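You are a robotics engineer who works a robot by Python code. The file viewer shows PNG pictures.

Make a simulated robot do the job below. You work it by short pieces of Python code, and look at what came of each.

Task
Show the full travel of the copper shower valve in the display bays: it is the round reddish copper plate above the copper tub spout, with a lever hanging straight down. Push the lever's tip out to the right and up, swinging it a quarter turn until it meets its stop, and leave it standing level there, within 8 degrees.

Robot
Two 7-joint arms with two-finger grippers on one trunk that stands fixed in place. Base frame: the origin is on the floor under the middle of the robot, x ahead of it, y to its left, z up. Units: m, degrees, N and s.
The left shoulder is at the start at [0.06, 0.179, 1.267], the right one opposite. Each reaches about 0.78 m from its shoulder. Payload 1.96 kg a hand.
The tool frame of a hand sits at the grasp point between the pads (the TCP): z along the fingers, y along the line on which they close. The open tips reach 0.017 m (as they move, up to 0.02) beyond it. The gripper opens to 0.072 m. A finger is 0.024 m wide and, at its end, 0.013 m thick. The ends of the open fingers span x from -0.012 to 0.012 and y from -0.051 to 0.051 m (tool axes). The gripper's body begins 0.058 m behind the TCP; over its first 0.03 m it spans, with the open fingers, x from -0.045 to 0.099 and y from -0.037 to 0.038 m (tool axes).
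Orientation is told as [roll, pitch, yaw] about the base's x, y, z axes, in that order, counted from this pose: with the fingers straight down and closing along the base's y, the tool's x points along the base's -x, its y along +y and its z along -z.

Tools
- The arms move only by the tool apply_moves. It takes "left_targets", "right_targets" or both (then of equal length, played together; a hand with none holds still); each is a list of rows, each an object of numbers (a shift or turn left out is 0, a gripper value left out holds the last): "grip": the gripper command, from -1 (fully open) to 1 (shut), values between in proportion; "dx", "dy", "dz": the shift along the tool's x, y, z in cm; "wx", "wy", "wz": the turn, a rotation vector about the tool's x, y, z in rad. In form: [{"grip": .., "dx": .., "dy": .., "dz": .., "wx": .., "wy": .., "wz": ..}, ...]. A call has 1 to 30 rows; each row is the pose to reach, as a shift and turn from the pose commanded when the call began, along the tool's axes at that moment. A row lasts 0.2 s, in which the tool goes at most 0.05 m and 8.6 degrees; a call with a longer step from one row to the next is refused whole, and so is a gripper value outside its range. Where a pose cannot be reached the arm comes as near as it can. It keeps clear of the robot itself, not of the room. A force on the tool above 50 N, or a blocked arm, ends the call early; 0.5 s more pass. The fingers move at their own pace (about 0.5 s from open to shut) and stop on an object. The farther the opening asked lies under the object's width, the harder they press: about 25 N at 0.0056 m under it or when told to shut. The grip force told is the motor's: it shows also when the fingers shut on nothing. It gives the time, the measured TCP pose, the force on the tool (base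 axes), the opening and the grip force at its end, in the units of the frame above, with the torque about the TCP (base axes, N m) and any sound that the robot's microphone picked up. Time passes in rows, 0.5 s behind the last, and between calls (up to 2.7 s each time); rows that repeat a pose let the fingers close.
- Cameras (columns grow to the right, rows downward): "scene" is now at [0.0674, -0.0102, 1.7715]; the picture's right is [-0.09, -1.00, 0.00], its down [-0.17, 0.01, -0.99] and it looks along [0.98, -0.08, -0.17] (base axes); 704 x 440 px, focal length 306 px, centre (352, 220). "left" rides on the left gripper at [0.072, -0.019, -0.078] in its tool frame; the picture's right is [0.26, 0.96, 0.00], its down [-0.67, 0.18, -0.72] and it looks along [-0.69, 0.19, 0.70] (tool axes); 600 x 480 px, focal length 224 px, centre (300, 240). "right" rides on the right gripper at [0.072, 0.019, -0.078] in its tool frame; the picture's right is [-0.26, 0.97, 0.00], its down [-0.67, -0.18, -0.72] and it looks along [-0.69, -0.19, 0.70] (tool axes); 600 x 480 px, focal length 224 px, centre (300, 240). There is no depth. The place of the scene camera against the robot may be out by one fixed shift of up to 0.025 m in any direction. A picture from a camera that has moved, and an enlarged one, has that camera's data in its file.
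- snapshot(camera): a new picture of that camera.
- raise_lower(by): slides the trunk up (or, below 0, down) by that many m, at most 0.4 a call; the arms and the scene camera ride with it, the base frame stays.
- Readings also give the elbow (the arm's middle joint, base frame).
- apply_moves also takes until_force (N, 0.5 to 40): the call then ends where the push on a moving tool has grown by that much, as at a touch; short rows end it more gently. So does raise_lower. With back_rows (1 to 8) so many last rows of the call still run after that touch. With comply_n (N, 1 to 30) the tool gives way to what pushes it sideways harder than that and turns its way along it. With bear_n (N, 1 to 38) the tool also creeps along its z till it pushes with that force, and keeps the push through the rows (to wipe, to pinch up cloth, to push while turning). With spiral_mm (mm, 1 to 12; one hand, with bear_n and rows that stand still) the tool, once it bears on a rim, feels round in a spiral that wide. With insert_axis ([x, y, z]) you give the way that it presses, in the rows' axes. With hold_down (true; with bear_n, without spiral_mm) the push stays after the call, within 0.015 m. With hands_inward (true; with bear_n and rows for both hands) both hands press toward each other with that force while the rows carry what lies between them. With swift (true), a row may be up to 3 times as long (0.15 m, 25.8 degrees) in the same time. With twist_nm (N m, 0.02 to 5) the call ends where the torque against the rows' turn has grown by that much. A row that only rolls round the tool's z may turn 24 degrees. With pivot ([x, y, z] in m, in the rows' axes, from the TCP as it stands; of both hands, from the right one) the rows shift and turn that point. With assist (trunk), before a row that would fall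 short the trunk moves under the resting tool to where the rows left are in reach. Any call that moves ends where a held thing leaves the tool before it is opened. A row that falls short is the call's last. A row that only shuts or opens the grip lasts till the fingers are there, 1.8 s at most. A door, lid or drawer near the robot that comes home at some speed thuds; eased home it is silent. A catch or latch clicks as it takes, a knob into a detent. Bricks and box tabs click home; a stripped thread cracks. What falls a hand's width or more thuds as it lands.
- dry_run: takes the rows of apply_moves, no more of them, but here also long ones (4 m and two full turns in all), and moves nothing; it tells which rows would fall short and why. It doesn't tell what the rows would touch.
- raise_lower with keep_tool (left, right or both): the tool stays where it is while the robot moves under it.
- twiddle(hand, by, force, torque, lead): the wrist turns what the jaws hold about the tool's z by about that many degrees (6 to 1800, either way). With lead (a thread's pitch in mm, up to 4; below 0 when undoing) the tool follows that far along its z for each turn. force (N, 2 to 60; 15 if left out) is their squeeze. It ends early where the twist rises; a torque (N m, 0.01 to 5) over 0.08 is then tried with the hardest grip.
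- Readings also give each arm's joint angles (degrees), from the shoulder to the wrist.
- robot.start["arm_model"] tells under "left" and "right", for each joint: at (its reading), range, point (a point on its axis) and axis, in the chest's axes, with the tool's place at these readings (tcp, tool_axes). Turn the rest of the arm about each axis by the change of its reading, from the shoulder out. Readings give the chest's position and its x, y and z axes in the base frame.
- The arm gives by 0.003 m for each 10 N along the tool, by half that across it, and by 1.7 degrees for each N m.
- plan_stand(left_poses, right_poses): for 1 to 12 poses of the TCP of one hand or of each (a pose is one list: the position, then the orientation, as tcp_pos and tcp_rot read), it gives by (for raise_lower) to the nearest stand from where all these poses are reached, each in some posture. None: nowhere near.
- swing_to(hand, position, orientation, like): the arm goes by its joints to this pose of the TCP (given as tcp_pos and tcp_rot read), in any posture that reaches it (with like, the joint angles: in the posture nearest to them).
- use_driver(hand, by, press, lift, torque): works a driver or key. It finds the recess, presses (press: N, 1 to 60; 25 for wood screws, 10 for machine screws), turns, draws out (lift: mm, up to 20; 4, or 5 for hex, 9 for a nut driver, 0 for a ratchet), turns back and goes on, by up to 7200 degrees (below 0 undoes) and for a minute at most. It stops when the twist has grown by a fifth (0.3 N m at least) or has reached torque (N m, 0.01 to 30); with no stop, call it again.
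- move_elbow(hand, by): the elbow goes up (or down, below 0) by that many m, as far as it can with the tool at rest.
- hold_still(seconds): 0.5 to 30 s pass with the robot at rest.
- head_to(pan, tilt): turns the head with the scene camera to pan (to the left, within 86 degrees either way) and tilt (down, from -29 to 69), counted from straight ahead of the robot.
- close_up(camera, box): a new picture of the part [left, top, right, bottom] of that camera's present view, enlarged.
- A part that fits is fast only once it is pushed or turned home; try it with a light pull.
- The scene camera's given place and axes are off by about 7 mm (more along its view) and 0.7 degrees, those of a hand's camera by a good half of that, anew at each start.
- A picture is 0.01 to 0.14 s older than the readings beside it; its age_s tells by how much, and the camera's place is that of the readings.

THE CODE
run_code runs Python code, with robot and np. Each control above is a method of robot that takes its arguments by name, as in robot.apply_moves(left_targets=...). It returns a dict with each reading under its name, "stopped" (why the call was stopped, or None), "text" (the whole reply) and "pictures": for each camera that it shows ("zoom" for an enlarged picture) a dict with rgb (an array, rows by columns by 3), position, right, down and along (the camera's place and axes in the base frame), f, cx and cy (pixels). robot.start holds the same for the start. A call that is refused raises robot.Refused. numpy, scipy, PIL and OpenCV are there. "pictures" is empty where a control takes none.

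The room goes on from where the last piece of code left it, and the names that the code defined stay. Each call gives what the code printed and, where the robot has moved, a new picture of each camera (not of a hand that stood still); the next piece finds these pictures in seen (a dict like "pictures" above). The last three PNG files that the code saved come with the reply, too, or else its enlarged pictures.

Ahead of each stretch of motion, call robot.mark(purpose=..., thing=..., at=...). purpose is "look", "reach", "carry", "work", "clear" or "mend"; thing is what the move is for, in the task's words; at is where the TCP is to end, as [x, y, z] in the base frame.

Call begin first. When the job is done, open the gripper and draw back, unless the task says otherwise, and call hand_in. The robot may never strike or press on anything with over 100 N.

Request:
begin()

```text
The code runs in /workdir/runs/start0.
clock: 0.0
left_tcp_pos: [0.3867, 0.1788, 1.4022]
left_tcp_rot: [-0.1, 0.1, 0.0]
left_contact_force: [0.9, 0.1, -0.2]
left_wrist_torque: [0.02, 0.0, 0.02]
left_opening: 0.0721
left_finger_force: 0.0
left_joint angles: [78.2, 37.1, 114.3, 91.0, 145.5, -103.5, -147.8]
left_elbow: [0.1229, 0.3211, 1.4907]
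right_tcp_pos: [0.386, -0.1782, 1.1857]
right_tcp_rot: [-0.1, 0.1, 0.1]
right_contact_force: [-0.6, 1.2, -0.3]
right_wrist_torque: [-0.01, -0.02, 0.0]
right_opening: 0.0721
right_finger_force: 0.1
right_joint angles: [-1.7, 3.7, -1.8, 123.0, 0.2, 53.3, -0.2]
right_elbow: [0.1138, -0.1772, 1.533]
trunk travel left (down, up): [-0.812, 0.178]
chest position: [0.0015, 0.0006, 1.2666]
chest axes: [[1.0, 0.0, -0.0013], [0.0, 1.0, -0.0003], [0.0013, 0.0003, 1.0]]
head pan, tilt: [-4.9, 9.6]
at 0 s; pictures: scene, right, left
```

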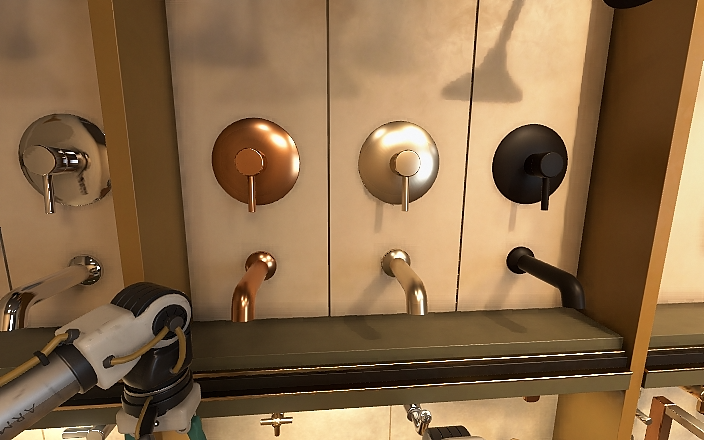

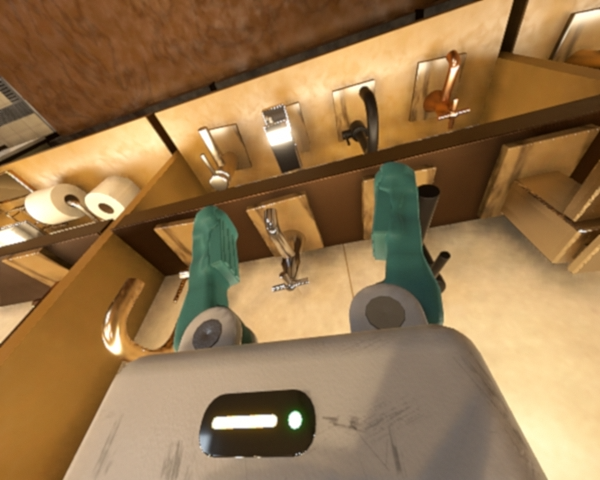

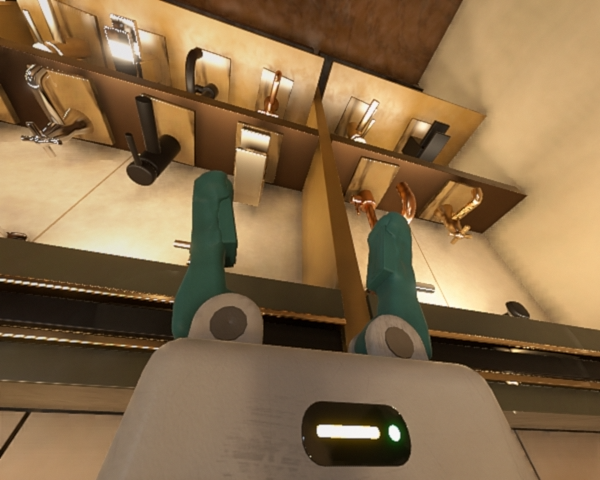

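```python
s=robot.start
print(s.keys())
print(s['arm_model'])
for k,p in s['pictures'].items():
    print(k,{a:b for a,b in p.items() if a!='rgb'})
z=robot.close_up(camera='scene',box=[190,105,320,235])
Z=z['pictures']['zoom']; print({a:b for a,b in Z.items() if a!='rgb'},Z['rgb'].shape)
z2=robot.close_up(camera='scene',box=[170,90,470,390])
```

```text
dict_keys(['stopped', 'text', 'clock', 'left_tcp_pos', 'left_tcp_rot', 'left_contact_force', 'left_wrist_torque', 'left_opening', 'left_finger_force', 'left_joint angles', 'left_elbow', 'right_tcp_pos', 'right_tcp_rot', 'right_contact_force', 'right_wrist_torque', 'right_opening', 'right_finger_force', 'right_joint angles', 'right_elbow', 'trunk travel left (down, up)', 'chest position', 'chest axes', 'head pan, tilt', 'pictures', 'arm_model'])
{'left': {'at': [78.23, 37.12, 114.28, 91.04, 145.54, -103.5, -147.81], 'range': [[-129.0, 129.0], [-18.0, 155.0], [-147.0, 147.0], [2.0, 147.0], [-164.0, 164.0], [-115.0, 55.0], [-172.0, 172.0]], 'point': [[0.0585, 0.1782, -0.0995], [0.0584, 0.1781, 0.0005], [0.0683, 0.226, 0.0651], [0.1199, 0.32, 0.2245], [0.207, 0.2883, 0.2757], [0.3822, 0.1781, 0.3256], [0.3823, 0.1781, 0.2556]], 'axis': [[-0.0013, -0.0003, 1.0], [-0.979, 0.204, -0.0012], [-0.1221, -0.5905, -0.7977], [0.5515, 0.6279, -0.5492], [-0.8229, 0.5176, -0.2345], [-0.5322, -0.8466, -0.0011], [-0.0015, -0.0003, 1.0]], 'slides': [False, False, False, False, False, False, False], 'tcp': [0.3825, 0.1781, 0.1376], 'tool_axes': [[-1.0, -0.0005, -0.0015], [-0.0005, 1.0, 0.0003], [0.0015, 0.0003, -1.0]]}, 'right': {'at': [-1.72, 3.69, -1.77, 122.99, 0.2, 53.31, -0.16], 'range': [[-129.0, 129.0], [-18.0, 155.0], [-147.0, 147.0], [2.0, 147.0], [-164.0, 164.0], [-115.0, 55.0], [-172.0, 172.0]], 'point': [[0.0585, -0.1789, -0.0996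], [0.0584, -0.179, 0.0004], [0.0635, -0.1788, 0.0812], [0.1099, -0.1785, 0.2676], [0.211, -0.1787, 0.2356], [0.3819, -0.179, 0.1087], [0.382, -0.179, 0.0387]], 'axis': [[0.0013, 0.0003, -1.0], [-0.0299, 0.9996, 0.0003], [0.0631, 0.0016, 0.998], [0.0008, 1.0, -0.0017], [0.8027, -0.0017, -0.5963], [0.0029, 1.0, 0.0011], [0.0015, 0.0011, -1.0]], 'slides': [False, False, False, False, False, False, False], 'tcp': [0.3821, -0.1788, -0.0793], 'tool_axes': [[-1.0, 0.0, -0.0015], [0.0, 1.0, 0.0011], [0.0015, 0.0011, -1.0]]}}
scene {'position': array([ 0.0674, -0.0102,  1.7715]), 'right': array([-8.610e-02, -9.963e-01,  4.000e-04]), 'down': array([-0.167 ,  0.014 , -0.9859]), 'along': array([ 0.9822, -0.0849, -0.1676]), 'f': 305.9, 'cx': 352.0, 'cy': 220.0, 'age_s': 0.094}
right {'position': array([ 0.3135, -0.1579,  1.2656]), 'right': array([ 2.604e-01,  9.655e-01, -3.000e-04]), 'down': array([ 0.6757, -0.182 ,  0.7143]), 'along': array([ 0.6896, -0.1862, -0.6998]), 'f': 224.0, 'cx': 300.0, 'cy': 240.0, 'age_s': 0.087}
left {'position': array([0.3154, 0.16  , 1.4829]), 'right': array([-2.622e-01,  9.650e-01, -5.000e-04]), 'down': array([0.6743, 0.1836, 0.7153]), 'along': array([ 0.6903,  0.1872, -0.6989]), 'f': 224.0, 'cx': 300.0, 'cy': 240.0, 'age_s': 0.083}
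{'position': array([ 0.0674, -0.0102,  1.7715]), 'right': array([-8.610e-02, -9.963e-01,  4.000e-04]), 'down': array([-0.167 ,  0.014 , -0.9859]), 'along': array([ 0.9822, -0.0849, -0.1676]), 'f': 1035.4, 'cx': 680.3, 'cy': 389.2, 'age_s': 0.094} (440, 704, 3)
at 0 s; pictures: 002_zoom.png, 003_zoom.png
```

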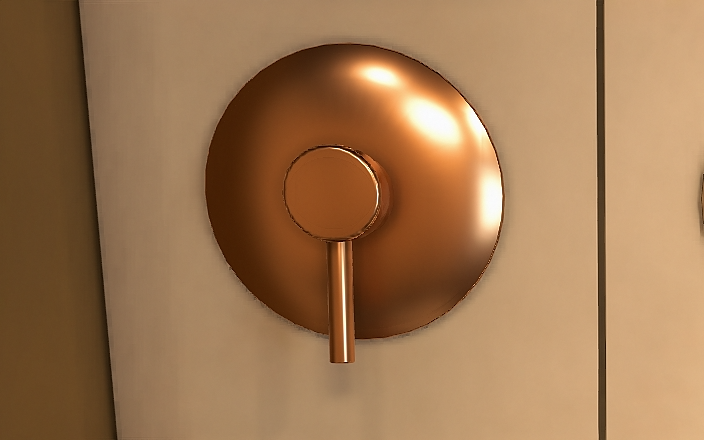

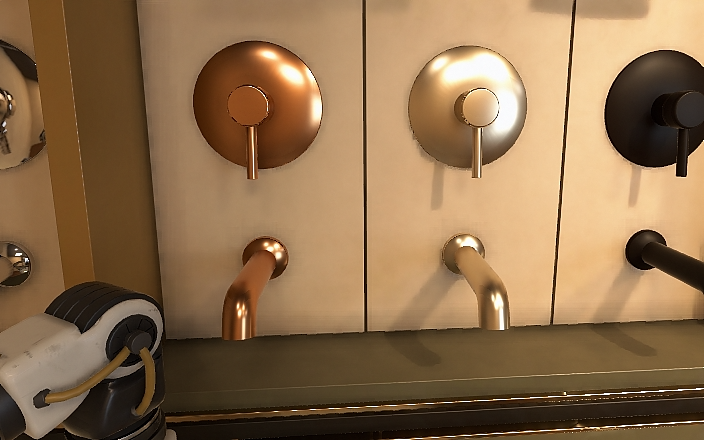

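```python
from PIL import Image
import cv2
from scipy.spatial.transform import Rotation as Rot
def ray(p,u,v):
    d=np.array(p['along'])+np.array(p['right'])*(u-p['cx'])/p['f']+np.array(p['down'])*(v-p['cy'])/p['f']
    return np.array(p['position']),d/np.linalg.norm(d)
def proj(p,X):
    d=np.array(X)-p['position']; zz=d@p['along']
    return np.array([p['cx']+p['f']*(d@p['right'])/zz,p['cy']+p['f']*(d@p['down'])/zz]).T
def tri(rs):
    A=np.zeros((3,3));b=np.zeros(3)
    for o,d in rs:
        M=np.eye(3)-np.outer(d,d);A+=M;b+=M@o
    X=np.linalg.solve(A,b)
    return X,[np.linalg.norm(np.cross(X-o,d)) for o,d in rs]
def atx(p,u,v,x):
    o,d=ray(p,u,v);return o+d*(x-o[0])/d[0]
S0=s['pictures']['scene'];L0=s['pictures']['left'];R0=s['pictures']['right']
Z0=Z
for nm,p,uv in [('s',S0,(328,10)),('s',S0,(329.5,310)),('l',L0,(25,415)),('l',L0,(1,452)),('s2',S0,(478,2)),('s2',S0,(456.5,308))]:
    o,d=ray(p,*uv);print(nm,o,d/d[0])
a=robot.close_up(camera='left',box=[0,200,300,480])
b=robot.close_up(camera='left',box=[300,200,600,480])
c=robot.close_up(camera='scene',box=[180,280,500,440])
```

```text
s [ 0.0674 -0.0102  1.7715] [ 1.         -0.01480995  0.46138785]
s [ 0.0674 -0.0102  1.7715] [ 1.         -0.00798351 -0.48722075]
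l [0.3154 0.16   1.4829] [ 1.         -0.55495487 -0.09061635]
l [0.3154 0.16   1.4829] [ 1.         -0.55237214 -0.01266169]
s2 [ 0.0674 -0.0102  1.7715] [ 1.         -0.47408233  0.50215197]
s2 [ 0.0674 -0.0102  1.7715] [ 1.         -0.46557143 -0.49857449]
at 0 s; pictures: 004_zoom.png, 005_zoom.png, 006_zoom.png
```

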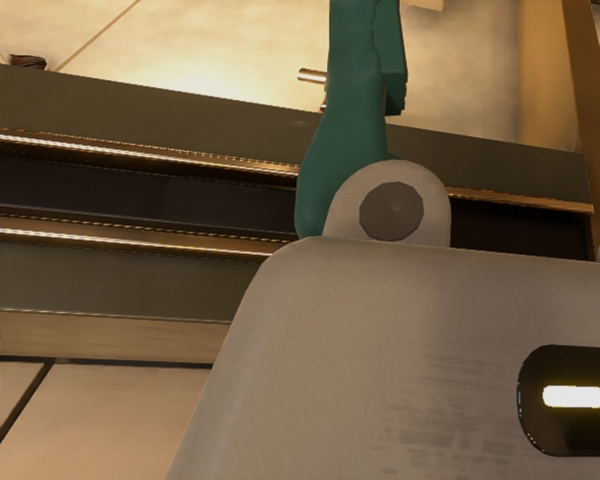

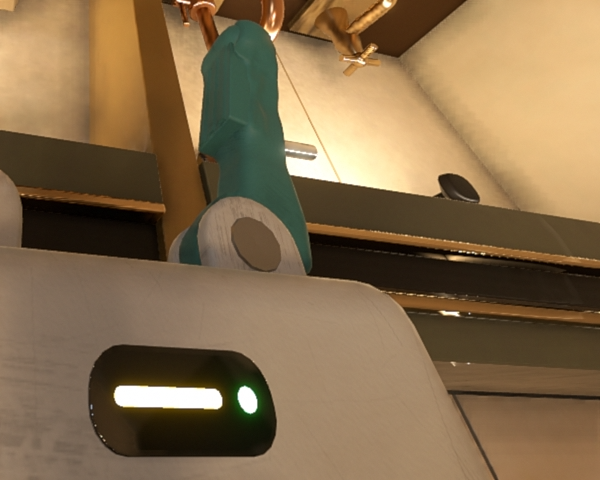

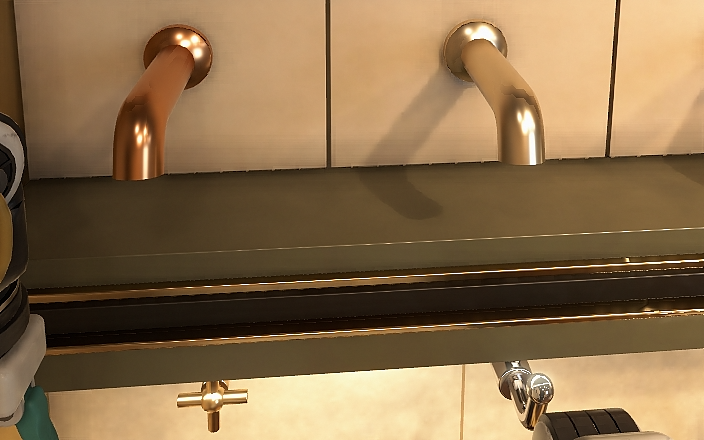

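```python
C=c['pictures']['zoom']
def atz(p,u,v,z):
    o,d=ray(p,u,v);return o+d*(z-o[2])/d[2]
P=atx(C,329,167,0.634);print('seam foot',P, atx(a['pictures']['zoom'],50,364,0.634))
for uv in [(30,178),(200,172),(329,167),(610,156),(700,153)]: print(atz(C,*uv,P[2]))
print('front edge')
for uv in [(60,260),(352,245),(700,227)]: print(atz(C,*uv,P[2]))
for uv in [(205,188),(504,193),(350,43),(360,339),(355,191)]: print('plate',atx(Z0,*uv,0.632))
for x in (0.56,0.57,0.58):
  print(x,[atx(Z0,*uv,x).round(4) for uv in [(331,194),(284,194),(379,194),(343,362),(330,355),(355,355)]])
d1=robot.close_up(camera='scene',box=[0,100,130,230])
d2=robot.close_up(camera='scene',box=[480,115,580,220])
d3=robot.close_up(camera='scene',box=[350,115,450,220])
```

```text
seam foot [ 0.634      -0.01466642  1.48296511] [ 0.634      -0.01502757  1.45199387]
[0.63606595 0.24466181 1.48296511]
[0.63443432 0.0992789  1.48296511]
[ 0.634      -0.01466642  1.48296511]
[ 0.63321778 -0.27564203  1.48296511]
[ 0.6319228  -0.36257535  1.48296511]
front edge
[0.51328751 0.17463947 1.48296511]
[ 0.51357603 -0.02963445  1.48296511]
[ 0.51410798 -0.29410788  1.48296511]
plate [0.632      0.18782194 1.78424556]
plate [0.632      0.03486316 1.78201355]
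plate [0.632      0.11074501 1.85730045]
plate [0.632      0.11340167 1.70491843]
plate [0.632      0.11204236 1.78288662]
0.56 [array([0.56  , 0.1072, 1.7801]), array([0.56  , 0.1281, 1.78  ]), array([0.56  , 0.0858, 1.7801]), array([0.56  , 0.106 , 1.7026]), array([0.56  , 0.1117, 1.706 ]), array([0.56  , 0.1003, 1.7059])]
0.57 [array([0.57  , 0.1096, 1.7802]), array([0.57  , 0.1309, 1.7802]), array([0.57  , 0.0877, 1.7803]), array([0.57  , 0.1083, 1.7012]), array([0.57  , 0.1142, 1.7047]), array([0.57  , 0.1026, 1.7046])]
0.58 [array([0.58  , 0.112 , 1.7804]), array([0.58  , 0.1337, 1.7804]), array([0.58  , 0.0897, 1.7805]), array([0.58  , 0.1107, 1.6998]), array([0.58  , 0.1167, 1.7034]), array([0.58  , 0.1048, 1.7032])]
at 0 s; pictures: 007_zoom.png, 008_zoom.png, 009_zoom.png
```

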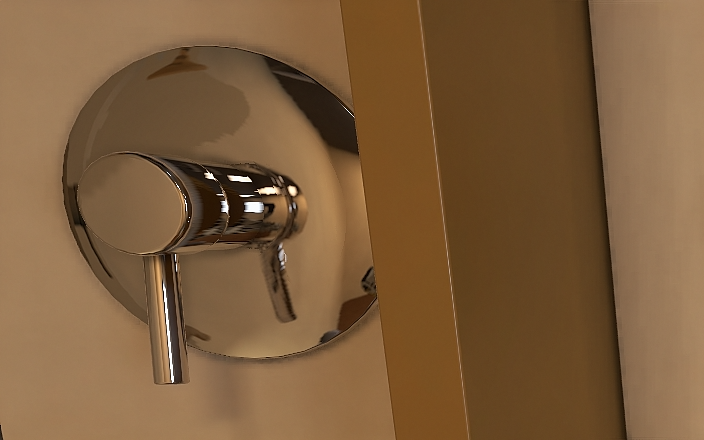

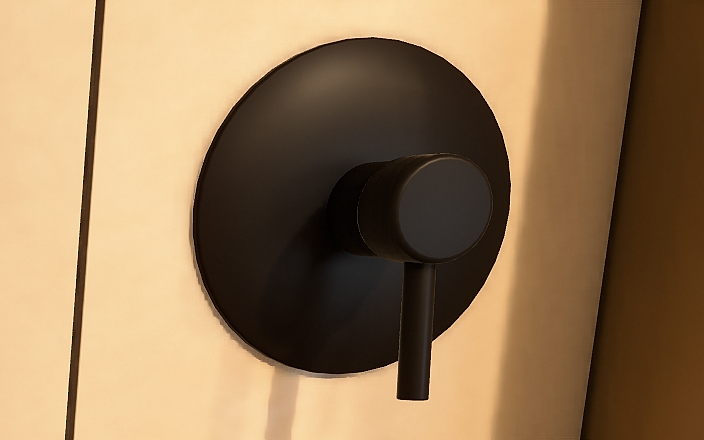

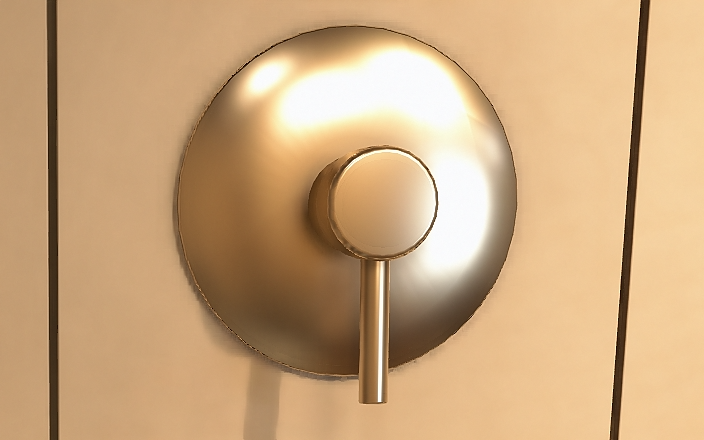

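```python
D1,D2,D3=[d['pictures']['zoom'] for d in (d1,d2,d3)]
def aty(p,u,v,y):
    o,d=ray(p,u,v);return o+d*(y-o[1])/d[1]
l,r=atx(D2,193,222,0.632),atx(D2,511,195,0.632);print(l,r,atx(D2,372,37,.632),atx(D2,328,374,.632))
yc=(l[1]+r[1])/2
print('black face',aty(D2,447,208,yc),'lever',aty(D2,420,268,yc),aty(D2,412.5,398,yc))
l,r=atx(D3,178,208,0.632),atx(D3,518,200,0.632);print(l,r)
yc=(l[1]+r[1])/2
print('nickel face',aty(D3,385,203,yc),'lever',aty(D3,375,265,yc),aty(D3,373,402,yc))
# divider
print('divider wall edge',atx(S0,181,200,0.634))
for uv in [(127,200),(112,200)]: print(aty(S0,*uv,0.245))
# spout
print('spout',atx(C,178,57,0.632),aty(C,138,178,0.111),aty(C,142,100,0.111))
R0m=np.diag([-1.,1,-1])
def R_of(rpy): return Rot.from_euler('xyz',rpy,degrees=True).as_matrix()@R0m
def rpy_of(R): return Rot.from_matrix(R@R0m.T).as_euler('xyz',degrees=True)
print(R_of([0,-90,0]).round(2))
```

```text
[ 0.632      -0.3261213   1.77164264] [ 0.632      -0.47857979  1.78400212] [ 0.632      -0.40328514  1.85337324] [ 0.632      -0.3976715   1.70162858]
black face [ 0.57331235 -0.40235054  1.77737015] lever [ 0.58525898 -0.40235054  1.75238596] [ 0.58148144 -0.40235054  1.69713019]
[ 0.632      -0.07081412  1.77755492] [ 0.632      -0.22308398  1.7812621 ]
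nickel face [ 0.57360118 -0.14694905  1.77898529] lever [ 0.58610889 -0.14694905  1.75424081] [ 0.5828526  -0.14694905  1.6981742 ]
divider wall edge [0.634      0.2461633  1.71525371]
[0.48410252 0.245      1.73070129]
[0.45639515 0.245      1.73355848]
spout [0.632      0.11266757 1.59014485] [0.48863481 0.111      1.5547153 ] [0.5090097 0.111     1.6002789]
[[-0.  0.  1.]
 [ 0.  1.  0.]
 [-1.  0. -0.]]
at 0 s; pictures: none, as the robot has not moved
```

```python
H=np.array([0.585,0.111,1.781])
# tool: z=+X, x=-Y (camera at the right), y = z cross x
Rs=np.column_stack([[0,-1,0],np.cross([1,0,0],[0,-1,0]),[1,0,0]]).astype(float)
def arc(th,r=0.066,off=0.018,x=0.583,roll=True,H=H):
    Q=Rot.from_rotvec([-np.radians(th),0,0]).as_matrix()   # down -> -y
    p=np.array([x,H[1],H[2]])+Q@np.array([0,off,-r])
    return p,(Q@Rs if roll else Rs)
print(arc(90))
poses=[list(arc(t)[0])+list(rpy_of(arc(t)[1])) for t in (-10,0,30,60,88,95)]
print(robot.plan_stand(left_poses=poses)['text'])
AM=s['arm_model']['left']
def fk(q,chest):
    T=np.eye(4);pts=[]
    for i in range(7):
        ax=np.array(AM['axis'][i]);ax/=np.linalg.norm(ax);pt=np.array(AM['point'][i])
        pts.append(T[:3,:3]@pt+T[:3,3]+chest)
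        Ri=Rot.from_rotvec(ax*np.radians(q[i]-AM['at'][i])).as_matrix()
        Ti=np.eye(4);Ti[:3,:3]=Ri;Ti[:3,3]=pt-Ri@pt;T=T@Ti
    return T[:3,:3]@np.array(AM['tcp'])+T[:3,3]+chest,T[:3,:3]@np.array(AM['tool_axes']).T,np.array(pts)
from scipy.optimize import least_squares
rg=np.array(AM['range'])
def ik(p,R,q0,chest):
    def f(q):
        pp,RR,_=fk(q,chest)
        return np.r_[(pp-p)*100,Rot.from_matrix(RR@R.T).as_rotvec()*30,(q-q0)*0.003]
    r=least_squares(f,np.clip(q0,rg[:,0]+1,rg[:,1]-1),bounds=(rg[:,0],rg[:,1]));return r.x,np.linalg.norm(r.fun[:6])
def rows_of(p0,R0,poses,grip=None):
    out=[]
    for i,(p,R) in enumerate(poses):
        d=R0.T@(p-p0)*100;w=Rot.from_matrix(R0.T@R).as_rotvec()
        row=dict(dx=d[0],dy=d[1],dz=d[2],wx=w[0],wy=w[1],wz=w[2]);row={k:float(v) for k,v in row.items()}
        if grip is not None: row['grip']=grip
        out.append(row)
    return out
up=0.14
p0=np.array(s['left_tcp_pos'])+[0,0,up];Ri=R_of(s['left_tcp_rot'])
def approach(p0,Ri,p3,n=20):
    w=Rot.from_matrix(Ri.T@Rs).as_rotvec();out=[]
    p1=p0+[0.0,0,0.08];p2=np.array([0.42,p3[1],p3[2]])
    for i in range(1,n+1):
        t=i/n;t=0.5*t+0.5*(3*t*t-2*t**3)
        p=(1-t)**3*p0+3*(1-t)**2*t*p1+3*(1-t)*t*t*p2+t**3*p3
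        out.append((p,Ri@Rot.from_rotvec(w*t).as_matrix()))
    return out
path=approach(p0,Ri,np.array([0.52,0.143,1.715]))
q=np.array(AM['at']);ch=np.array(s['chest position'])+[0,0,up]
for p,R in path+[arc(t) for t in range(0,91,15)]:
    q,e=ik(p,R,q,ch);pts=fk(q,ch)[2];print(p.round(3),q.round(0),round(e,2),pts[3].round(2),pts[5].round(2))
```

```text
(array([0.583, 0.045, 1.763]), array([[ 0.00000000e+00,  0.00000000e+00,  1.00000000e+00],
       [-2.22044605e-16, -1.00000000e+00,  0.00000000e+00],
       [ 1.00000000e+00, -2.22044605e-16,  0.00000000e+00]]))
by: 0.1
[0.387 0.179 1.549] [  79.   38.  115.   91.  146. -102. -146.] 0.0 [0.12 0.32 1.63] [0.38 0.19 1.74]
[0.387 0.178 1.558] [  82.   38.  118.   91.  147. -100. -144.] 0.0 [0.11 0.33 1.63] [0.37 0.19 1.74]
[0.388 0.178 1.568] [  84.   39.  121.   91.  147.  -98. -141.] 0.0 [0.11 0.33 1.63] [0.36 0.2  1.75]
[0.389 0.177 1.579] [  86.   40.  123.   91.  148.  -96. -138.] 0.0 [0.1  0.34 1.63] [0.35 0.21 1.76]
[0.391 0.175 1.592] [  89.   41.  126.   91.  148.  -92. -135.] 0.0 [0.09 0.34 1.62] [0.34 0.21 1.77]
[0.394 0.173 1.605] [  91.   42.  129.   91.  148.  -89. -131.] 0.0 [0.08 0.34 1.62] [0.33 0.22 1.77]
[0.398 0.17  1.619] [  94.   43.  132.   92.  148.  -84. -126.] 0.0 [0.08 0.35 1.62] [0.32 0.22 1.78]
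[0.403 0.167 1.632] [  96.   43.  134.   93.  147.  -80. -122.] 0.0 [0.07 0.35 1.62] [0.31 0.23 1.78]
[0.409 0.164 1.646] [  98.   44.  136.   94.  146.  -74. -117.] 0.0 [0.06 0.35 1.62] [0.3  0.23 1.78]
[0.416 0.161 1.659] [ 100.   44.  138.   96.  145.  -68. -112.] 0.0 [0.05 0.35 1.62] [0.29 0.22 1.78]
[0.424 0.158 1.671] [ 103.   43.  139.   97.  144.  -61. -106.] 0.0 [0.04 0.35 1.62] [0.29 0.22 1.78]
[0.434 0.154 1.681] [ 105.   42.  140.   99.  142.  -55. -100.] 0.0 [0.04 0.34 1.62] [0.28 0.21 1.78]
[0.444 0.151 1.691] [109.  40. 141. 101. 140. -47. -94.] 0.0 [0.03 0.33 1.63] [0.28 0.21 1.77]
[0.455 0.149 1.698] [112.  38. 142. 102. 138. -40. -86.] 0.0 [0.02 0.32 1.64] [0.29 0.2  1.76]
[0.467 0.147 1.704] [117.  34. 143. 103. 135. -33. -78.] 0.0 [0.02 0.3  1.65] [0.29 0.19 1.75]
[0.479 0.145 1.709] [123.  30. 145. 104. 132. -26. -69.] 0.0 [0.02 0.28 1.65] [0.3  0.18 1.75]
[0.491 0.144 1.712] [127.  27. 147. 105. 124. -21. -55.] 0.0 [0.02 0.27 1.66] [0.31 0.17 1.74]
[0.502 0.143 1.714] [128.  24. 147. 105. 109. -19. -37.] 0.0 [0.02 0.26 1.67] [0.31 0.16 1.73]
[0.512 0.143 1.715] [129.  22. 147. 105.  95. -18. -19.] 0.0 [0.03 0.25 1.67] [0.32 0.15 1.72]
[0.52  0.143 1.715] [129.  19. 147. 105.  85. -19.  -5.] 0.0 [0.04 0.24 1.67] [0.33 0.14 1.72]
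[0.583 0.129 1.715] [129.   2. 139.  91.  91. -10.  -3.] 0.0 [0.09 0.18 1.68] [0.39 0.13 1.71]
[0.583 0.111 1.713] [128.   2. 140.  91.  89. -12.  15.] 0.0 [0.09 0.18 1.68] [0.4  0.11 1.71]
[0.583 0.094 1.715] [127.   0. 141.  90.  92. -14.  28.] 0.0 [0.09 0.17 1.68] [0.4  0.09 1.71]
[0.583 0.077 1.722] [126.  -1. 142.  87.  97. -16.  38.] 0.0 [0.1  0.16 1.68] [0.39 0.08 1.72]
[0.583 0.063 1.732] [125.  -3. 143.  84. 104. -18.  47.] 0.0 [0.1  0.16 1.68] [0.39 0.06 1.73]
[0.583 0.052 1.747] [126.  -5. 144.  79. 113. -20.  54.] 0.0 [0.1  0.15 1.67] [0.39 0.05 1.75]
[0.583 0.045 1.763] [127.  -6. 144.  74. 122. -21.  60.] 0.0 [0.11 0.14 1.67] [0.39 0.04 1.76]
at 0 s; pictures: scene
```

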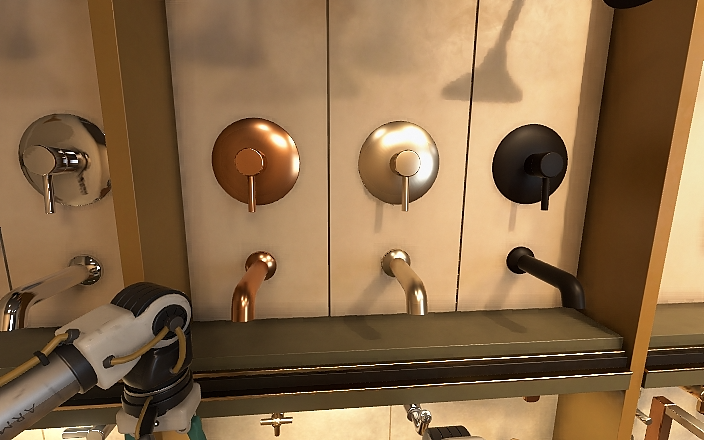

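```python
robot.mark(purpose='reach',thing='lever of the copper shower valve',at=[0.387,0.179,1.542])
r=robot.raise_lower(by=0.14);print(r['text'])
S1=robot.snapshot(camera='scene')['pictures']['scene']
u,v=proj(S1,[0.61,0.111,1.775]);print(u,v,S1['position'])
Z1=robot.close_up(camera='scene',box=[int(u-65),int(v-65),int(u+65),int(v+65)])['pictures']['zoom']
p0=np.array(r['left_tcp_pos']);Ri=R_of(r['left_tcp_rot'])
path=approach(p0,Ri,np.array([0.52,0.143,1.715]))
print(robot.dry_run(left_targets=rows_of(p0,Ri,path+[arc(t) for t in range(0,96,12)]))['text'])
```

```text
clock: 2.3
left_tcp_pos: [0.3868, 0.1787, 1.5437]
left_tcp_rot: [-0.2, 0.1, 0.0]
left_contact_force: [0.2, -0.2, 0.7]
left_wrist_torque: [0.02, -0.01, 0.03]
left_opening: 0.0721
left_finger_force: 0.0
left_joint angles: [78.2, 37.1, 114.3, 91.0, 145.6, -103.5, -147.8]
left_elbow: [0.1219, 0.3223, 1.6294]
right_tcp_pos: [0.3853, -0.1791, 1.3241]
right_tcp_rot: [-0.1, 0.1, 0.1]
right_contact_force: [0.1, -0.8, 0.9]
right_wrist_torque: [0.02, 0.01, -0.02]
right_opening: 0.0721
right_finger_force: 0.1
right_joint angles: [-0.5, 3.8, -0.6, 123.0, 0.1, 53.3, -0.1]
right_elbow: [0.1121, -0.1782, 1.6727]
trunk travel left (down, up): [-0.952, 0.038]
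chest position: [0.0024, 0.0003, 1.4072]
chest axes: [[1.0, 0.0, -0.0015], [0.0, 1.0, -0.0003], [0.0015, 0.0003, 1.0]]
head pan, tilt: [-4.9, 9.6]
257.98897771886584 245.50727320826542 [ 0.068  -0.0102  1.9113]
every row is in reach
at 2 s; pictures: scene, right, left, 014_zoom.png
```

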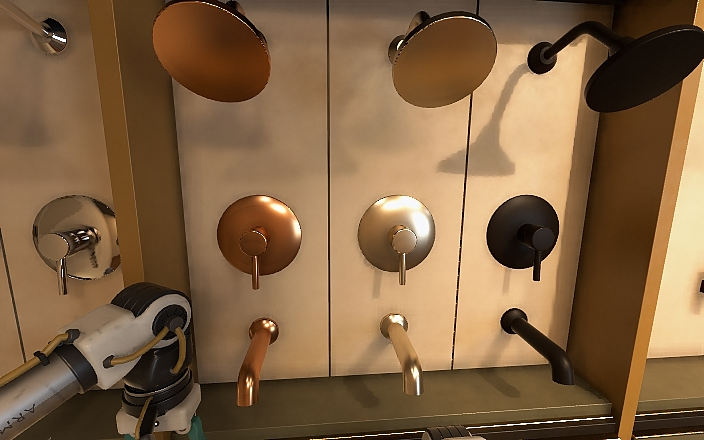

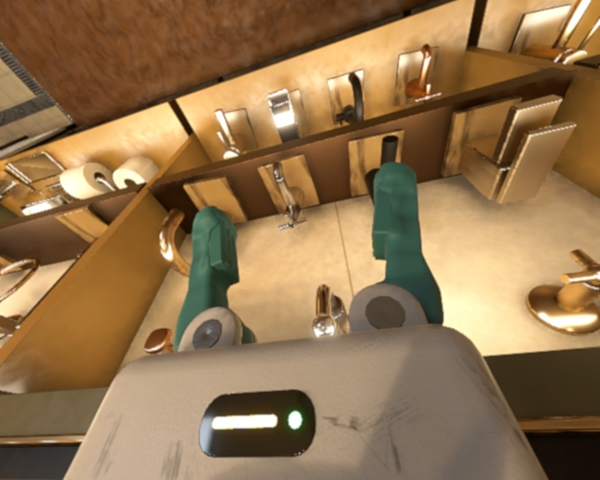

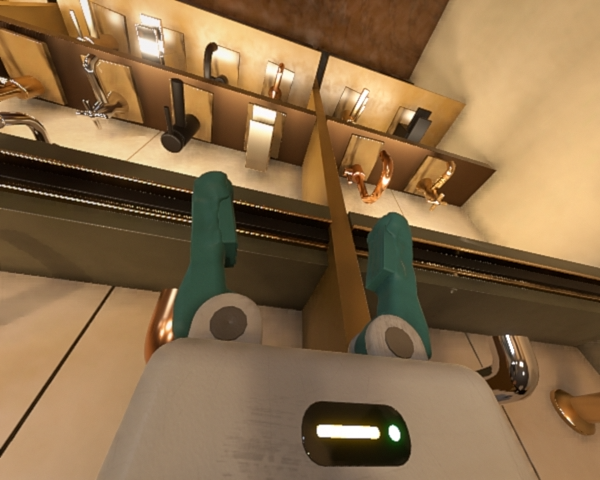

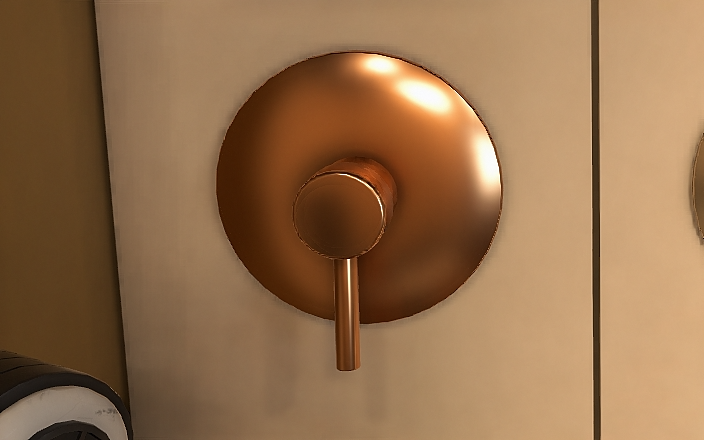

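```python
L1=seen['left']
print('hub',tri([ray(Z0,332,193),ray(Z1,339.5,215)]))
print('tip',tri([ray(Z0,343,362),ray(Z1,349,368)]))
print('plate top',tri([ray(Z0,350,43),ray(Z1,357,52)]))
print('plate bottom',tri([ray(Z0,360,339),ray(Z1,366,324)]))
print('spout',tri([ray(C,138,177),ray(S1,247.5,403)]))
print('shower head low',aty(S1,222,102,0.111),aty(S1,200,0,0.111))
print('divider',[aty(L1,*uv,0.245) for uv in [(346,345),(330,240)]],[aty(S1,*uv,0.245) for uv in [(131,200),(115,20)]],atx(L1,302,320,0.634))
print(atx(L1,113,287,.634),atx(L1,2,449,.634))
# clearance of the gripper body along the path
def body(p,R):
    g=np.array([[x,y,z] for x in np.linspace(-.045,.1,8) for y in (-.045,0,.045) for z in (-.058,-.09,-.12)]+[[x,y,z] for x in(-.012,.012) for y in (-.051,0,.051) for z in (.02,-.02)])
    return p+g@R.T
for p,R in path:
    B=body(p,R)
    sp=np.array([[x,.111,1.59] for x in np.linspace(.495,.63,12)]+[[.488,.111,1.57],[.488,.111,1.555]])
    ds=np.min(np.linalg.norm(B[:,None]-sp[None],axis=2))-.014
    dd=np.min(np.hypot(np.maximum(.48-B[:,0],0),np.maximum(.245-B[:,1],0)))
    print(p.round(3),round(ds,3),round(dd,3))
```

```text
hub (array([0.60010498, 0.11642698, 1.78125066]), [np.float64(0.0001427815462427124), np.float64(0.00014278154624274388)])
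tip (array([0.60414124, 0.11668567, 1.69646391]), [np.float64(0.00029104291921990927), np.float64(0.0002910429192198558)])
plate top (array([0.65359266, 0.11519067, 1.86057651]), [np.float64(0.00017579733270285292), np.float64(0.0001757973327028297)])
plate bottom (array([0.65654296, 0.118584  , 1.70202918]), [np.float64(0.00018618107014552643), np.float64(0.00018618107014556562)])
spout (array([0.50866948, 0.11702886, 1.5450983 ]), [np.float64(0.0002948849384494848), np.float64(0.00029488493844929915)])
shower head low [0.46215607 0.111      1.98854552] [0.41492934 0.111      2.0751806 ]
divider [array([0.48718022, 0.245     , 1.55612228]), array([0.49131107, 0.245     , 1.43354999])] [array([0.49281762, 0.245     , 1.86958186]), array([0.50405777, 0.245     , 2.09066448])] [0.634      0.24958412 1.46911359]
[ 0.634      -0.01636152  1.45510292] [ 0.634      -0.01689822  1.61575231]
[0.387 0.179 1.551] 0.058 0.055
[0.387 0.178 1.559] 0.065 0.058
[0.388 0.178 1.569] 0.067 0.062
[0.389 0.176 1.581] 0.063 0.066
[0.391 0.175 1.593] 0.06 0.071
[0.394 0.173 1.606] 0.06 0.076
[0.398 0.17  1.62 ] 0.062 0.078
[0.403 0.167 1.633] 0.068 0.079
[0.409 0.164 1.647] 0.078 0.08
[0.416 0.161 1.659] 0.083 0.077
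[0.424 0.158 1.671] 0.082 0.075
[0.434 0.154 1.682] 0.079 0.073
[0.444 0.151 1.691] 0.07 0.073
[0.455 0.149 1.699] 0.062 0.074
[0.467 0.147 1.705] 0.058 0.071
[0.479 0.145 1.709] 0.057 0.067
[0.491 0.144 1.712] 0.059 0.063
[0.502 0.143 1.714] 0.06 0.061
[0.512 0.143 1.715] 0.062 0.06
[0.52  0.143 1.715] 0.063 0.06
at 2 s; pictures: none, as the robot has not moved
```

```python
P1=np.array([0.53,0.143,1.715])
path=approach(p0,Ri,P1,n=19)
robot.mark(purpose='reach',thing='lever of the copper shower valve',at=P1.tolist())
r=robot.apply_moves(left_targets=rows_of(p0,Ri,path,grip=1));print(r['text'])
```

```text
clock: 7.4
left_tcp_pos: [0.5296, 0.1404, 1.7134]
left_tcp_rot: [-89.9, -0.1, 90.1]
left_contact_force: [-0.1, 0.4, -0.7]
left_wrist_torque: [0.0, -0.01, -0.01]
left_opening: 0.0
left_finger_force: 22.8
left_joint angles: [107.2, 24.5, 132.7, 103.2, 79.5, -27.3, -8.2]
left_elbow: [0.0539, 0.2669, 1.6622]
right_tcp_pos: [0.3849, -0.179, 1.3246]
right_tcp_rot: [-0.1, 0.1, 0.1]
right_contact_force: [0.5, 0.8, 0.0]
right_wrist_torque: [-0.01, 0.03, 0.04]
right_opening: 0.0721
right_finger_force: 0.0
right_joint angles: [-0.5, 3.8, -0.5, 122.9, 0.1, 53.3, -0.1]
right_elbow: [0.1121, -0.1782, 1.6727]
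left joints allow a turn about the tool's z of: [170.0, -220.0]
trunk travel left (down, up): [-0.952, 0.038]
chest position: [0.0006, 0.0002, 1.4062]
chest axes: [[1.0, 0.0, -0.0011], [0.0, 1.0, -0.0001], [0.0011, 0.0001, 1.0]]
head pan, tilt: [-4.9, 9.6]
at 7 s; pictures: scene, left
```

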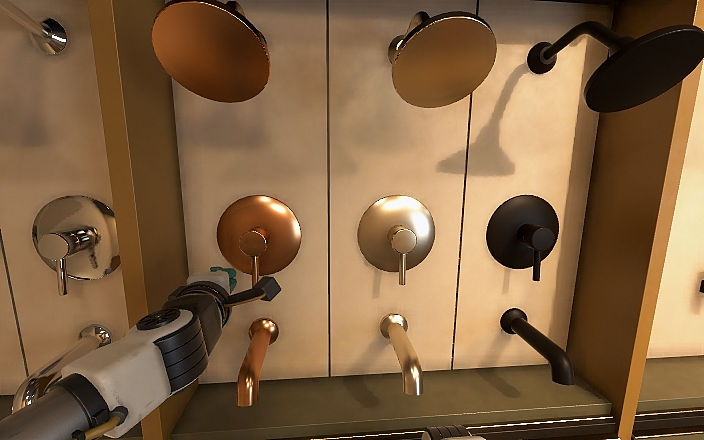

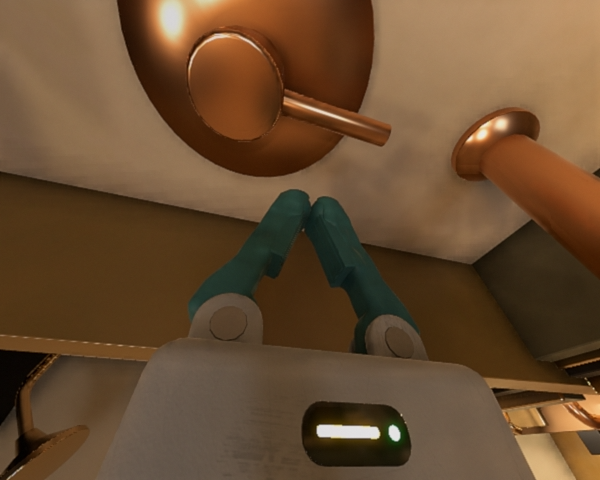

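```python
L2=seen['left'];S2=seen['scene']
LZ=robot.close_up(camera='left',box=[110,0,410,240])['pictures']['zoom']
SZ=robot.close_up(camera='scene',box=[180,190,320,320])['pictures']['zoom']
print(L2['position'],S2['position'])
print('hub',tri([ray(Z0,332,193),ray(Z1,339.5,215),ray(L2,236,89)]))
print('tip',tri([ray(Z0,343,362),ray(Z1,349,368),ray(L2,386,135)]))
print('spout base',tri([ray(C,178,57),ray(S1,264,331),ray(L2,493,147)]))
print('corner',tri([ray(S1,200,384),ray(L2,472,264),ray(L1,302,309)]))
print('corner hand only',tri([ray(L2,472,264),ray(L1,302,309)]))
print(proj(SZ,np.array(r['left_tcp_pos'])),proj(SZ,L2['position']),proj(LZ,np.array(r['left_tcp_pos'])),proj(LZ,np.array(r['left_tcp_pos'])+[.018,0,0]))
```

```text
[0.452  0.0704 1.7343] [ 0.0672 -0.0105  1.9116]
hub (array([0.64505727, 0.12536304, 1.77385918]), [np.float64(0.008349920802973736), np.float64(0.0038818528368788486), np.float64(0.006040078059486012)])
tip (array([0.53912657, 0.09880208, 1.70746613]), [np.float64(0.0028479994746871268), np.float64(0.01448330530962664), np.float64(0.013391568269594365)])
spout base (array([0.58672341, 0.10075742, 1.61144892]), [np.float64(0.006631501910892674), np.float64(0.01080518759077542), np.float64(0.006271103397406215)])
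corner (array([0.64084248, 0.2464168 , 1.459759  ]), [np.float64(0.020474167815651364), np.float64(0.01176213388556848), np.float64(0.011583996990896623)])
corner hand only (array([0.64321972, 0.24882515, 1.44363097]), [np.float64(0.0041833608960743125), np.float64(0.004183360896074185)])
[282.21233292 364.24625703] [403.27311485 390.25146333] [388.10521214 459.36143802] [387.17726024 412.86011709]
at 7 s; pictures: 019_zoom.png, 020_zoom.png
```

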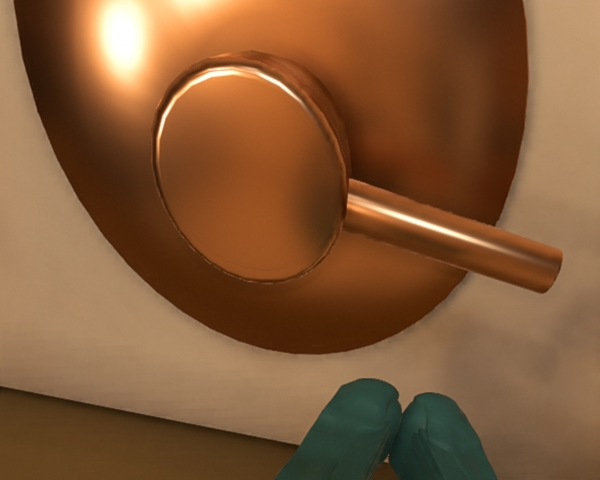

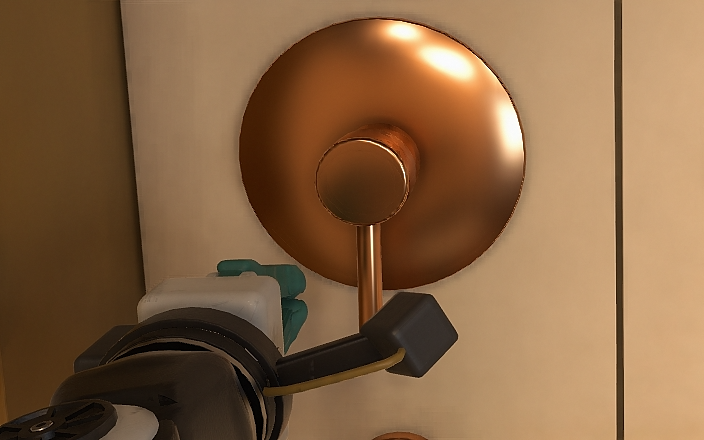

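```python
p2=np.array(r['left_tcp_pos']);R2=R_of(r['left_tcp_rot'])
def adj(p,dt,dw,Rt=np.eye(3)):
    Q=Rot.from_rotvec(Rt@dw).as_matrix();q={k:v for k,v in p.items()}
    q['position']=p['position']+Rt@dt
    for k in('right','down','along'):q[k]=Q@p[k]
    return q
hubpts={'Z0':[(284,191),(331,146),(380,195),(333,241)],'Z1':[(293,213),(338,171),(386,217),(341,259)],'LZ':[(153,150),(232,65),(347,205),(270,283),(185,238),(320,115),(325,258),(172,90)]}
plpts={'Z0':[(205,185),(504,196),(350,43),(360,339)],'Z1':[(217,186),(503,190),(357,52),(366,324)],'LZ':[(15,2),(310,354),(528,80),(100,228),(200,323),(420,318),(500,218)]}
def res(v):
    xf,xl,xw,yc,zc,rh,rp,L,ys,yd,zs=v[:11];st,sw,ht,hw=v[11:].reshape(4,3)
    cam={k:adj(p,st,sw) for k,p in dict(Z0=Z0,Z1=Z1,SZ=SZ,S0=S0,S1=S1,C=C).items()}
    cam.update(LZ=adj(LZ,ht,hw,R2),L2=adj(L2,ht,hw,R2),L1=adj(L1,ht,hw,Ri),A=adj(a['pictures']['zoom'],ht,hw,Ri))
    e=[]
    for pts,x,rad in((hubpts,xf,rh),(plpts,xw-.002,rp)):
        for k,l in pts.items():
            for uv in l:
                P=atx(cam[k],*uv,x);e.append((np.hypot(P[1]-yc,P[2]-zc)-rad)/.0006)
    for k,uv in(('Z0',(343,362)),('Z1',(349,368)),('LZ',(552,270))):
        P=atx(cam[k],*uv,xl);e+=[(P[1]-yc)/.0007,(P[2]-zc+L)/.0007]
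    for k,uv in(('C',(329,167)),('A',(50,364)),('L1',(113,286)),('S1',(330,376.5))):
        P=atx(cam[k],*uv,xw);e+=[(P[1]-ys)/.0015,(P[2]-zs)/.003]
    for k,uv in(('L1',(302,309)),('L2',(472,264))):
        P=atx(cam[k],*uv,xw);e+=[(P[1]-yd)/.002,(P[2]-zs)/.003]
    for k,uv in(('Z0',(100,240)),('SZ',(135,150)),('L2',(100,190))):
        e.append((atx(cam[k],*uv,xw)[1]-yd)/.002)
    e+=list((proj(cam['SZ'],p2+R2@[.009,0,.014])-[301,297])/8)
    e+=list(st/.016)+list(sw/np.radians(.6))+list(ht/.003)+list(hw/np.radians(.35))
    return np.array(e)
v0=np.r_[.585,.595,.64,.113,1.76,.023,.08,.085,-.016,.25,1.455,np.zeros(12)]
f=least_squares(res,v0,x_scale=.01);sd=np.sqrt(np.diag(np.linalg.inv(f.jac.T@f.jac)))
for n,x,d in zip('xf xl xw yc zc rh rp L ys yd zs'.split(),f.x,sd):print(n,round(x,4),round(d,4))
print(f.x[11:].reshape(4,3).round(4));print(f.fun.round(1))
```

```text
xf 0.5829 0.0023
xl 0.5878 0.0027
xw 0.6416 0.0022
yc 0.1096 0.0019
zc 1.7605 0.0018
rh 0.0232 0.0002
rp 0.0793 0.0003
L 0.0847 0.0007
ys -0.0229 0.0022
yd 0.246 0.002
zs 1.4499 0.0025
[[-0.0165 -0.0032 -0.0171]
 [-0.0042  0.0055 -0.0059]
 [-0.0019 -0.0031  0.0011]
 [ 0.0015 -0.0038  0.0019]]
[-0.5 -0.7 -0.3 -0.  -0.1  0.6  0.5 -0.2  0.4 -0.8  0.6  0.1  0.3 -0.1
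  0.1  0.2  0.5  0.2  0.2 -0.1 -0.1  0.1 -0.4 -0.1  0.1 -0.2  0.  -0.7
  0.8 -0.9  0.6  0.1  0.2  0.4 -0.3 -0.5  0.1  0.1 -0.1  0.6  0.7 -0.8
  0.4  0.1 -0.   0.5 -0.5  0.2 -0.4  0.2  0.1 -1.   0.3  0.1 -1.  -0.2
 -1.1 -0.4  0.5 -0.6 -0.6 -1.   0.4  0.2 -0.6  0.3]
at 7 s; pictures: none, as the robot has not moved
```

```python
H=np.array([0.591,0.1096,1.7605])
A=lambda t:arc(t,r=0.068,off=0.018,x=0.590,H=H)
pc=np.array([0.530,0.1415,1.714]);Rc=Rs
pe=A(-8)[0];print(pe)
mid=np.array([0.555,pe[1]+.002,pe[2]])
ps=[((1-t)**2*pc+2*t*(1-t)*mid+t*t*pe,Rs) for t in (.2,.45,.7,.88,1)]
robot.mark(purpose='reach',thing="tip of the copper shower valve's lever",at=pe.tolist())
r=robot.apply_moves(left_targets=rows_of(pc,Rc,ps));print(r['text']);pc=pe
robot.close_up(camera='scene',box=[180,190,320,320]);
```

```text
[0.59       0.1368886  1.69566689]
clock: 9.0
left_tcp_pos: [0.5891, 0.1367, 1.6975]
left_tcp_rot: [-89.9, -0.1, 90.1]
left_contact_force: [0.8, -0.4, -0.1]
left_wrist_torque: [0.0, -0.01, 0.0]
left_opening: 0.0
left_finger_force: 23.1
left_joint angles: [91.1, 8.0, 104.6, 94.3, 73.5, -14.2, 9.0]
left_elbow: [0.0932, 0.2075, 1.6776]
right_tcp_pos: [0.3857, -0.1783, 1.3255]
right_tcp_rot: [-0.1, 0.1, 0.1]
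right_contact_force: [-0.3, -0.4, 0.3]
right_wrist_torque: [0.0, 0.02, -0.01]
right_opening: 0.0721
right_finger_force: 0.0
right_joint angles: [-0.5, 3.7, -0.5, 123.0, 0.1, 53.3, -0.1]
right_elbow: [0.1121, -0.1782, 1.6727]
left joints allow a turn about the tool's z of: [190.0, -230.0]
trunk travel left (down, up): [-0.952, 0.038]
chest position: [0.0009, 0.0002, 1.4065]
chest axes: [[1.0, 0.0, -0.0013], [0.0, 1.0, -0.0001], [0.0013, 0.0001, 1.0]]
head pan, tilt: [-4.9, 9.6]
at 9 s; pictures: scene, left, 022_zoom.png
```

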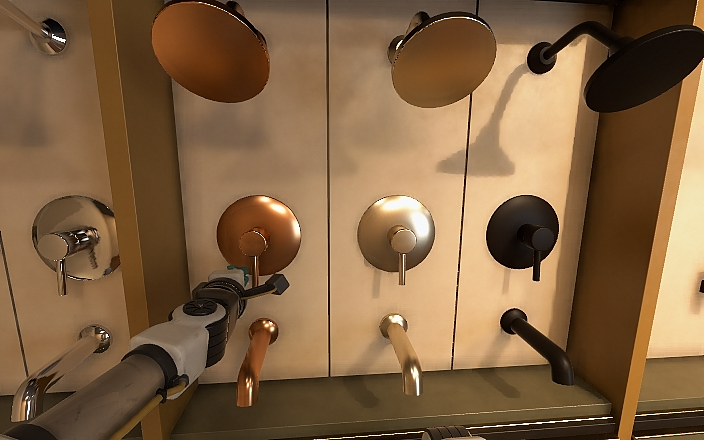

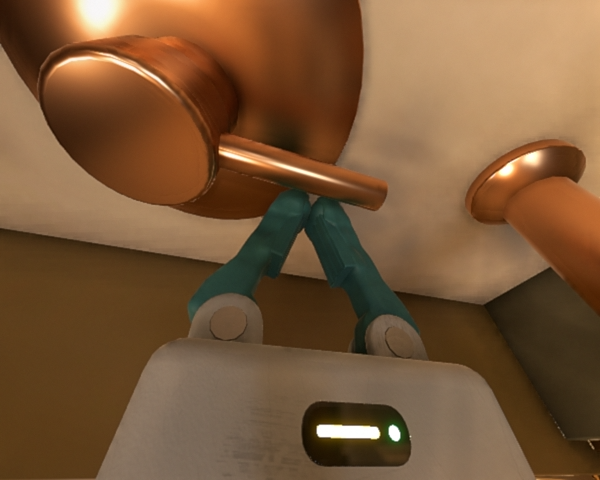

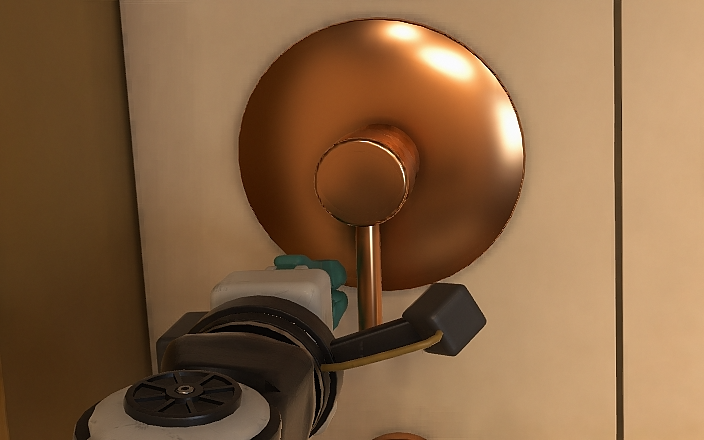

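```python
L3=seen['left'];st,sw,ht,hw=f.x[11:].reshape(4,3)
l2,l3=adj(L2,ht,hw,R2),adj(L3,ht,hw,R2)
print('tip',tri([ray(l2,386,135),ray(l3,382,196)]),aty(l3,382,196,H[1]),aty(l3,222,150,H[1]))
print(proj(l3,[.588,H[1],H[2]-.0847]),proj(l3,[.583,H[1],H[2]]))
def arcposes(ts):
    out=[]
    for t in ts:
        p,R=A(t);out.append((p,R if t>0 else Rs))
    return out
print(robot.dry_run(left_targets=rows_of(pc,Rc,arcposes(range(-4,97,4))))['text'])
```

```text
tip (array([0.58285656, 0.10768095, 1.67752962]), [np.float64(0.0006161202267966653), np.float64(0.0006161202267964357)]) [0.58658683 0.1096     1.67465523] [0.59147521 0.1096     1.7376513 ]
[378.56277328 193.32550595] [141.0226579  143.28955015]
every row is in reach
at 9 s; pictures: scene
```

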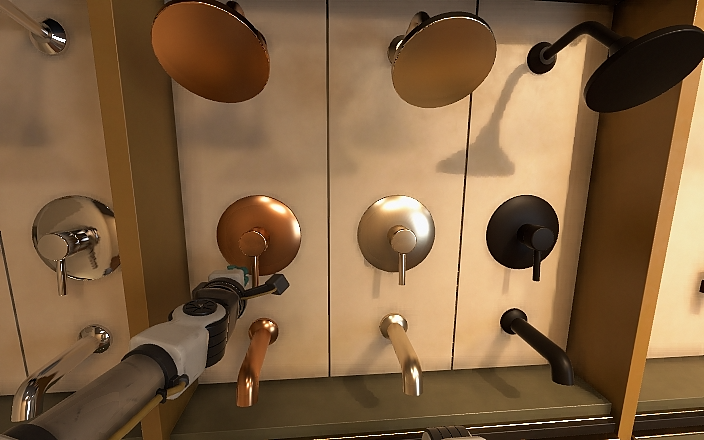

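```python
ts=list(range(-4,81,4))
robot.mark(purpose='work',thing='lever of the copper shower valve',at=A(90)[0].tolist())
r=robot.apply_moves(left_targets=rows_of(pc,Rc,arcposes(ts)),until_force=20);print(r['text'],r['stopped']);print(A(80)[0])
SZ4=robot.close_up(camera='scene',box=[190,180,330,310])['pictures']['zoom']
```

```text
clock: 14.6
left_tcp_pos: [0.589, 0.0453, 1.731]
left_tcp_rot: [-89.0, 79.6, 90.9]
left_contact_force: [1.0, 0.9, -0.4]
left_wrist_torque: [-0.02, 0.0, -0.01]
left_opening: 0.0
left_finger_force: 23.2
left_joint angles: [96.9, -8.8, 110.4, 81.7, 117.6, -15.2, 59.8]
left_elbow: [0.0975, 0.1279, 1.6714]
right_tcp_pos: [0.3868, -0.1801, 1.3252]
right_tcp_rot: [0.0, 0.2, 0.1]
right_contact_force: [0.7, 0.0, -0.6]
right_wrist_torque: [-0.03, -0.01, -0.04]
right_opening: 0.0721
right_finger_force: 0.0
right_joint angles: [-0.5, 3.7, -0.5, 123.0, 0.1, 53.3, -0.1]
right_elbow: [0.1121, -0.1782, 1.6727]
left joints allow a turn about the tool's z of: [240.0, -140.0]
trunk travel left (down, up): [-0.952, 0.038]
chest position: [0.0019, -0.0007, 1.4065]
chest axes: [[1.0, -0.0001, -0.0022], [0.0001, 1.0, 0.0008], [0.0022, -0.0008, 1.0]]
head pan, tilt: [-4.9, 9.6] None
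[0.59       0.04575874 1.73096538]
at 15 s; pictures: scene, left, 027_zoom.png
```

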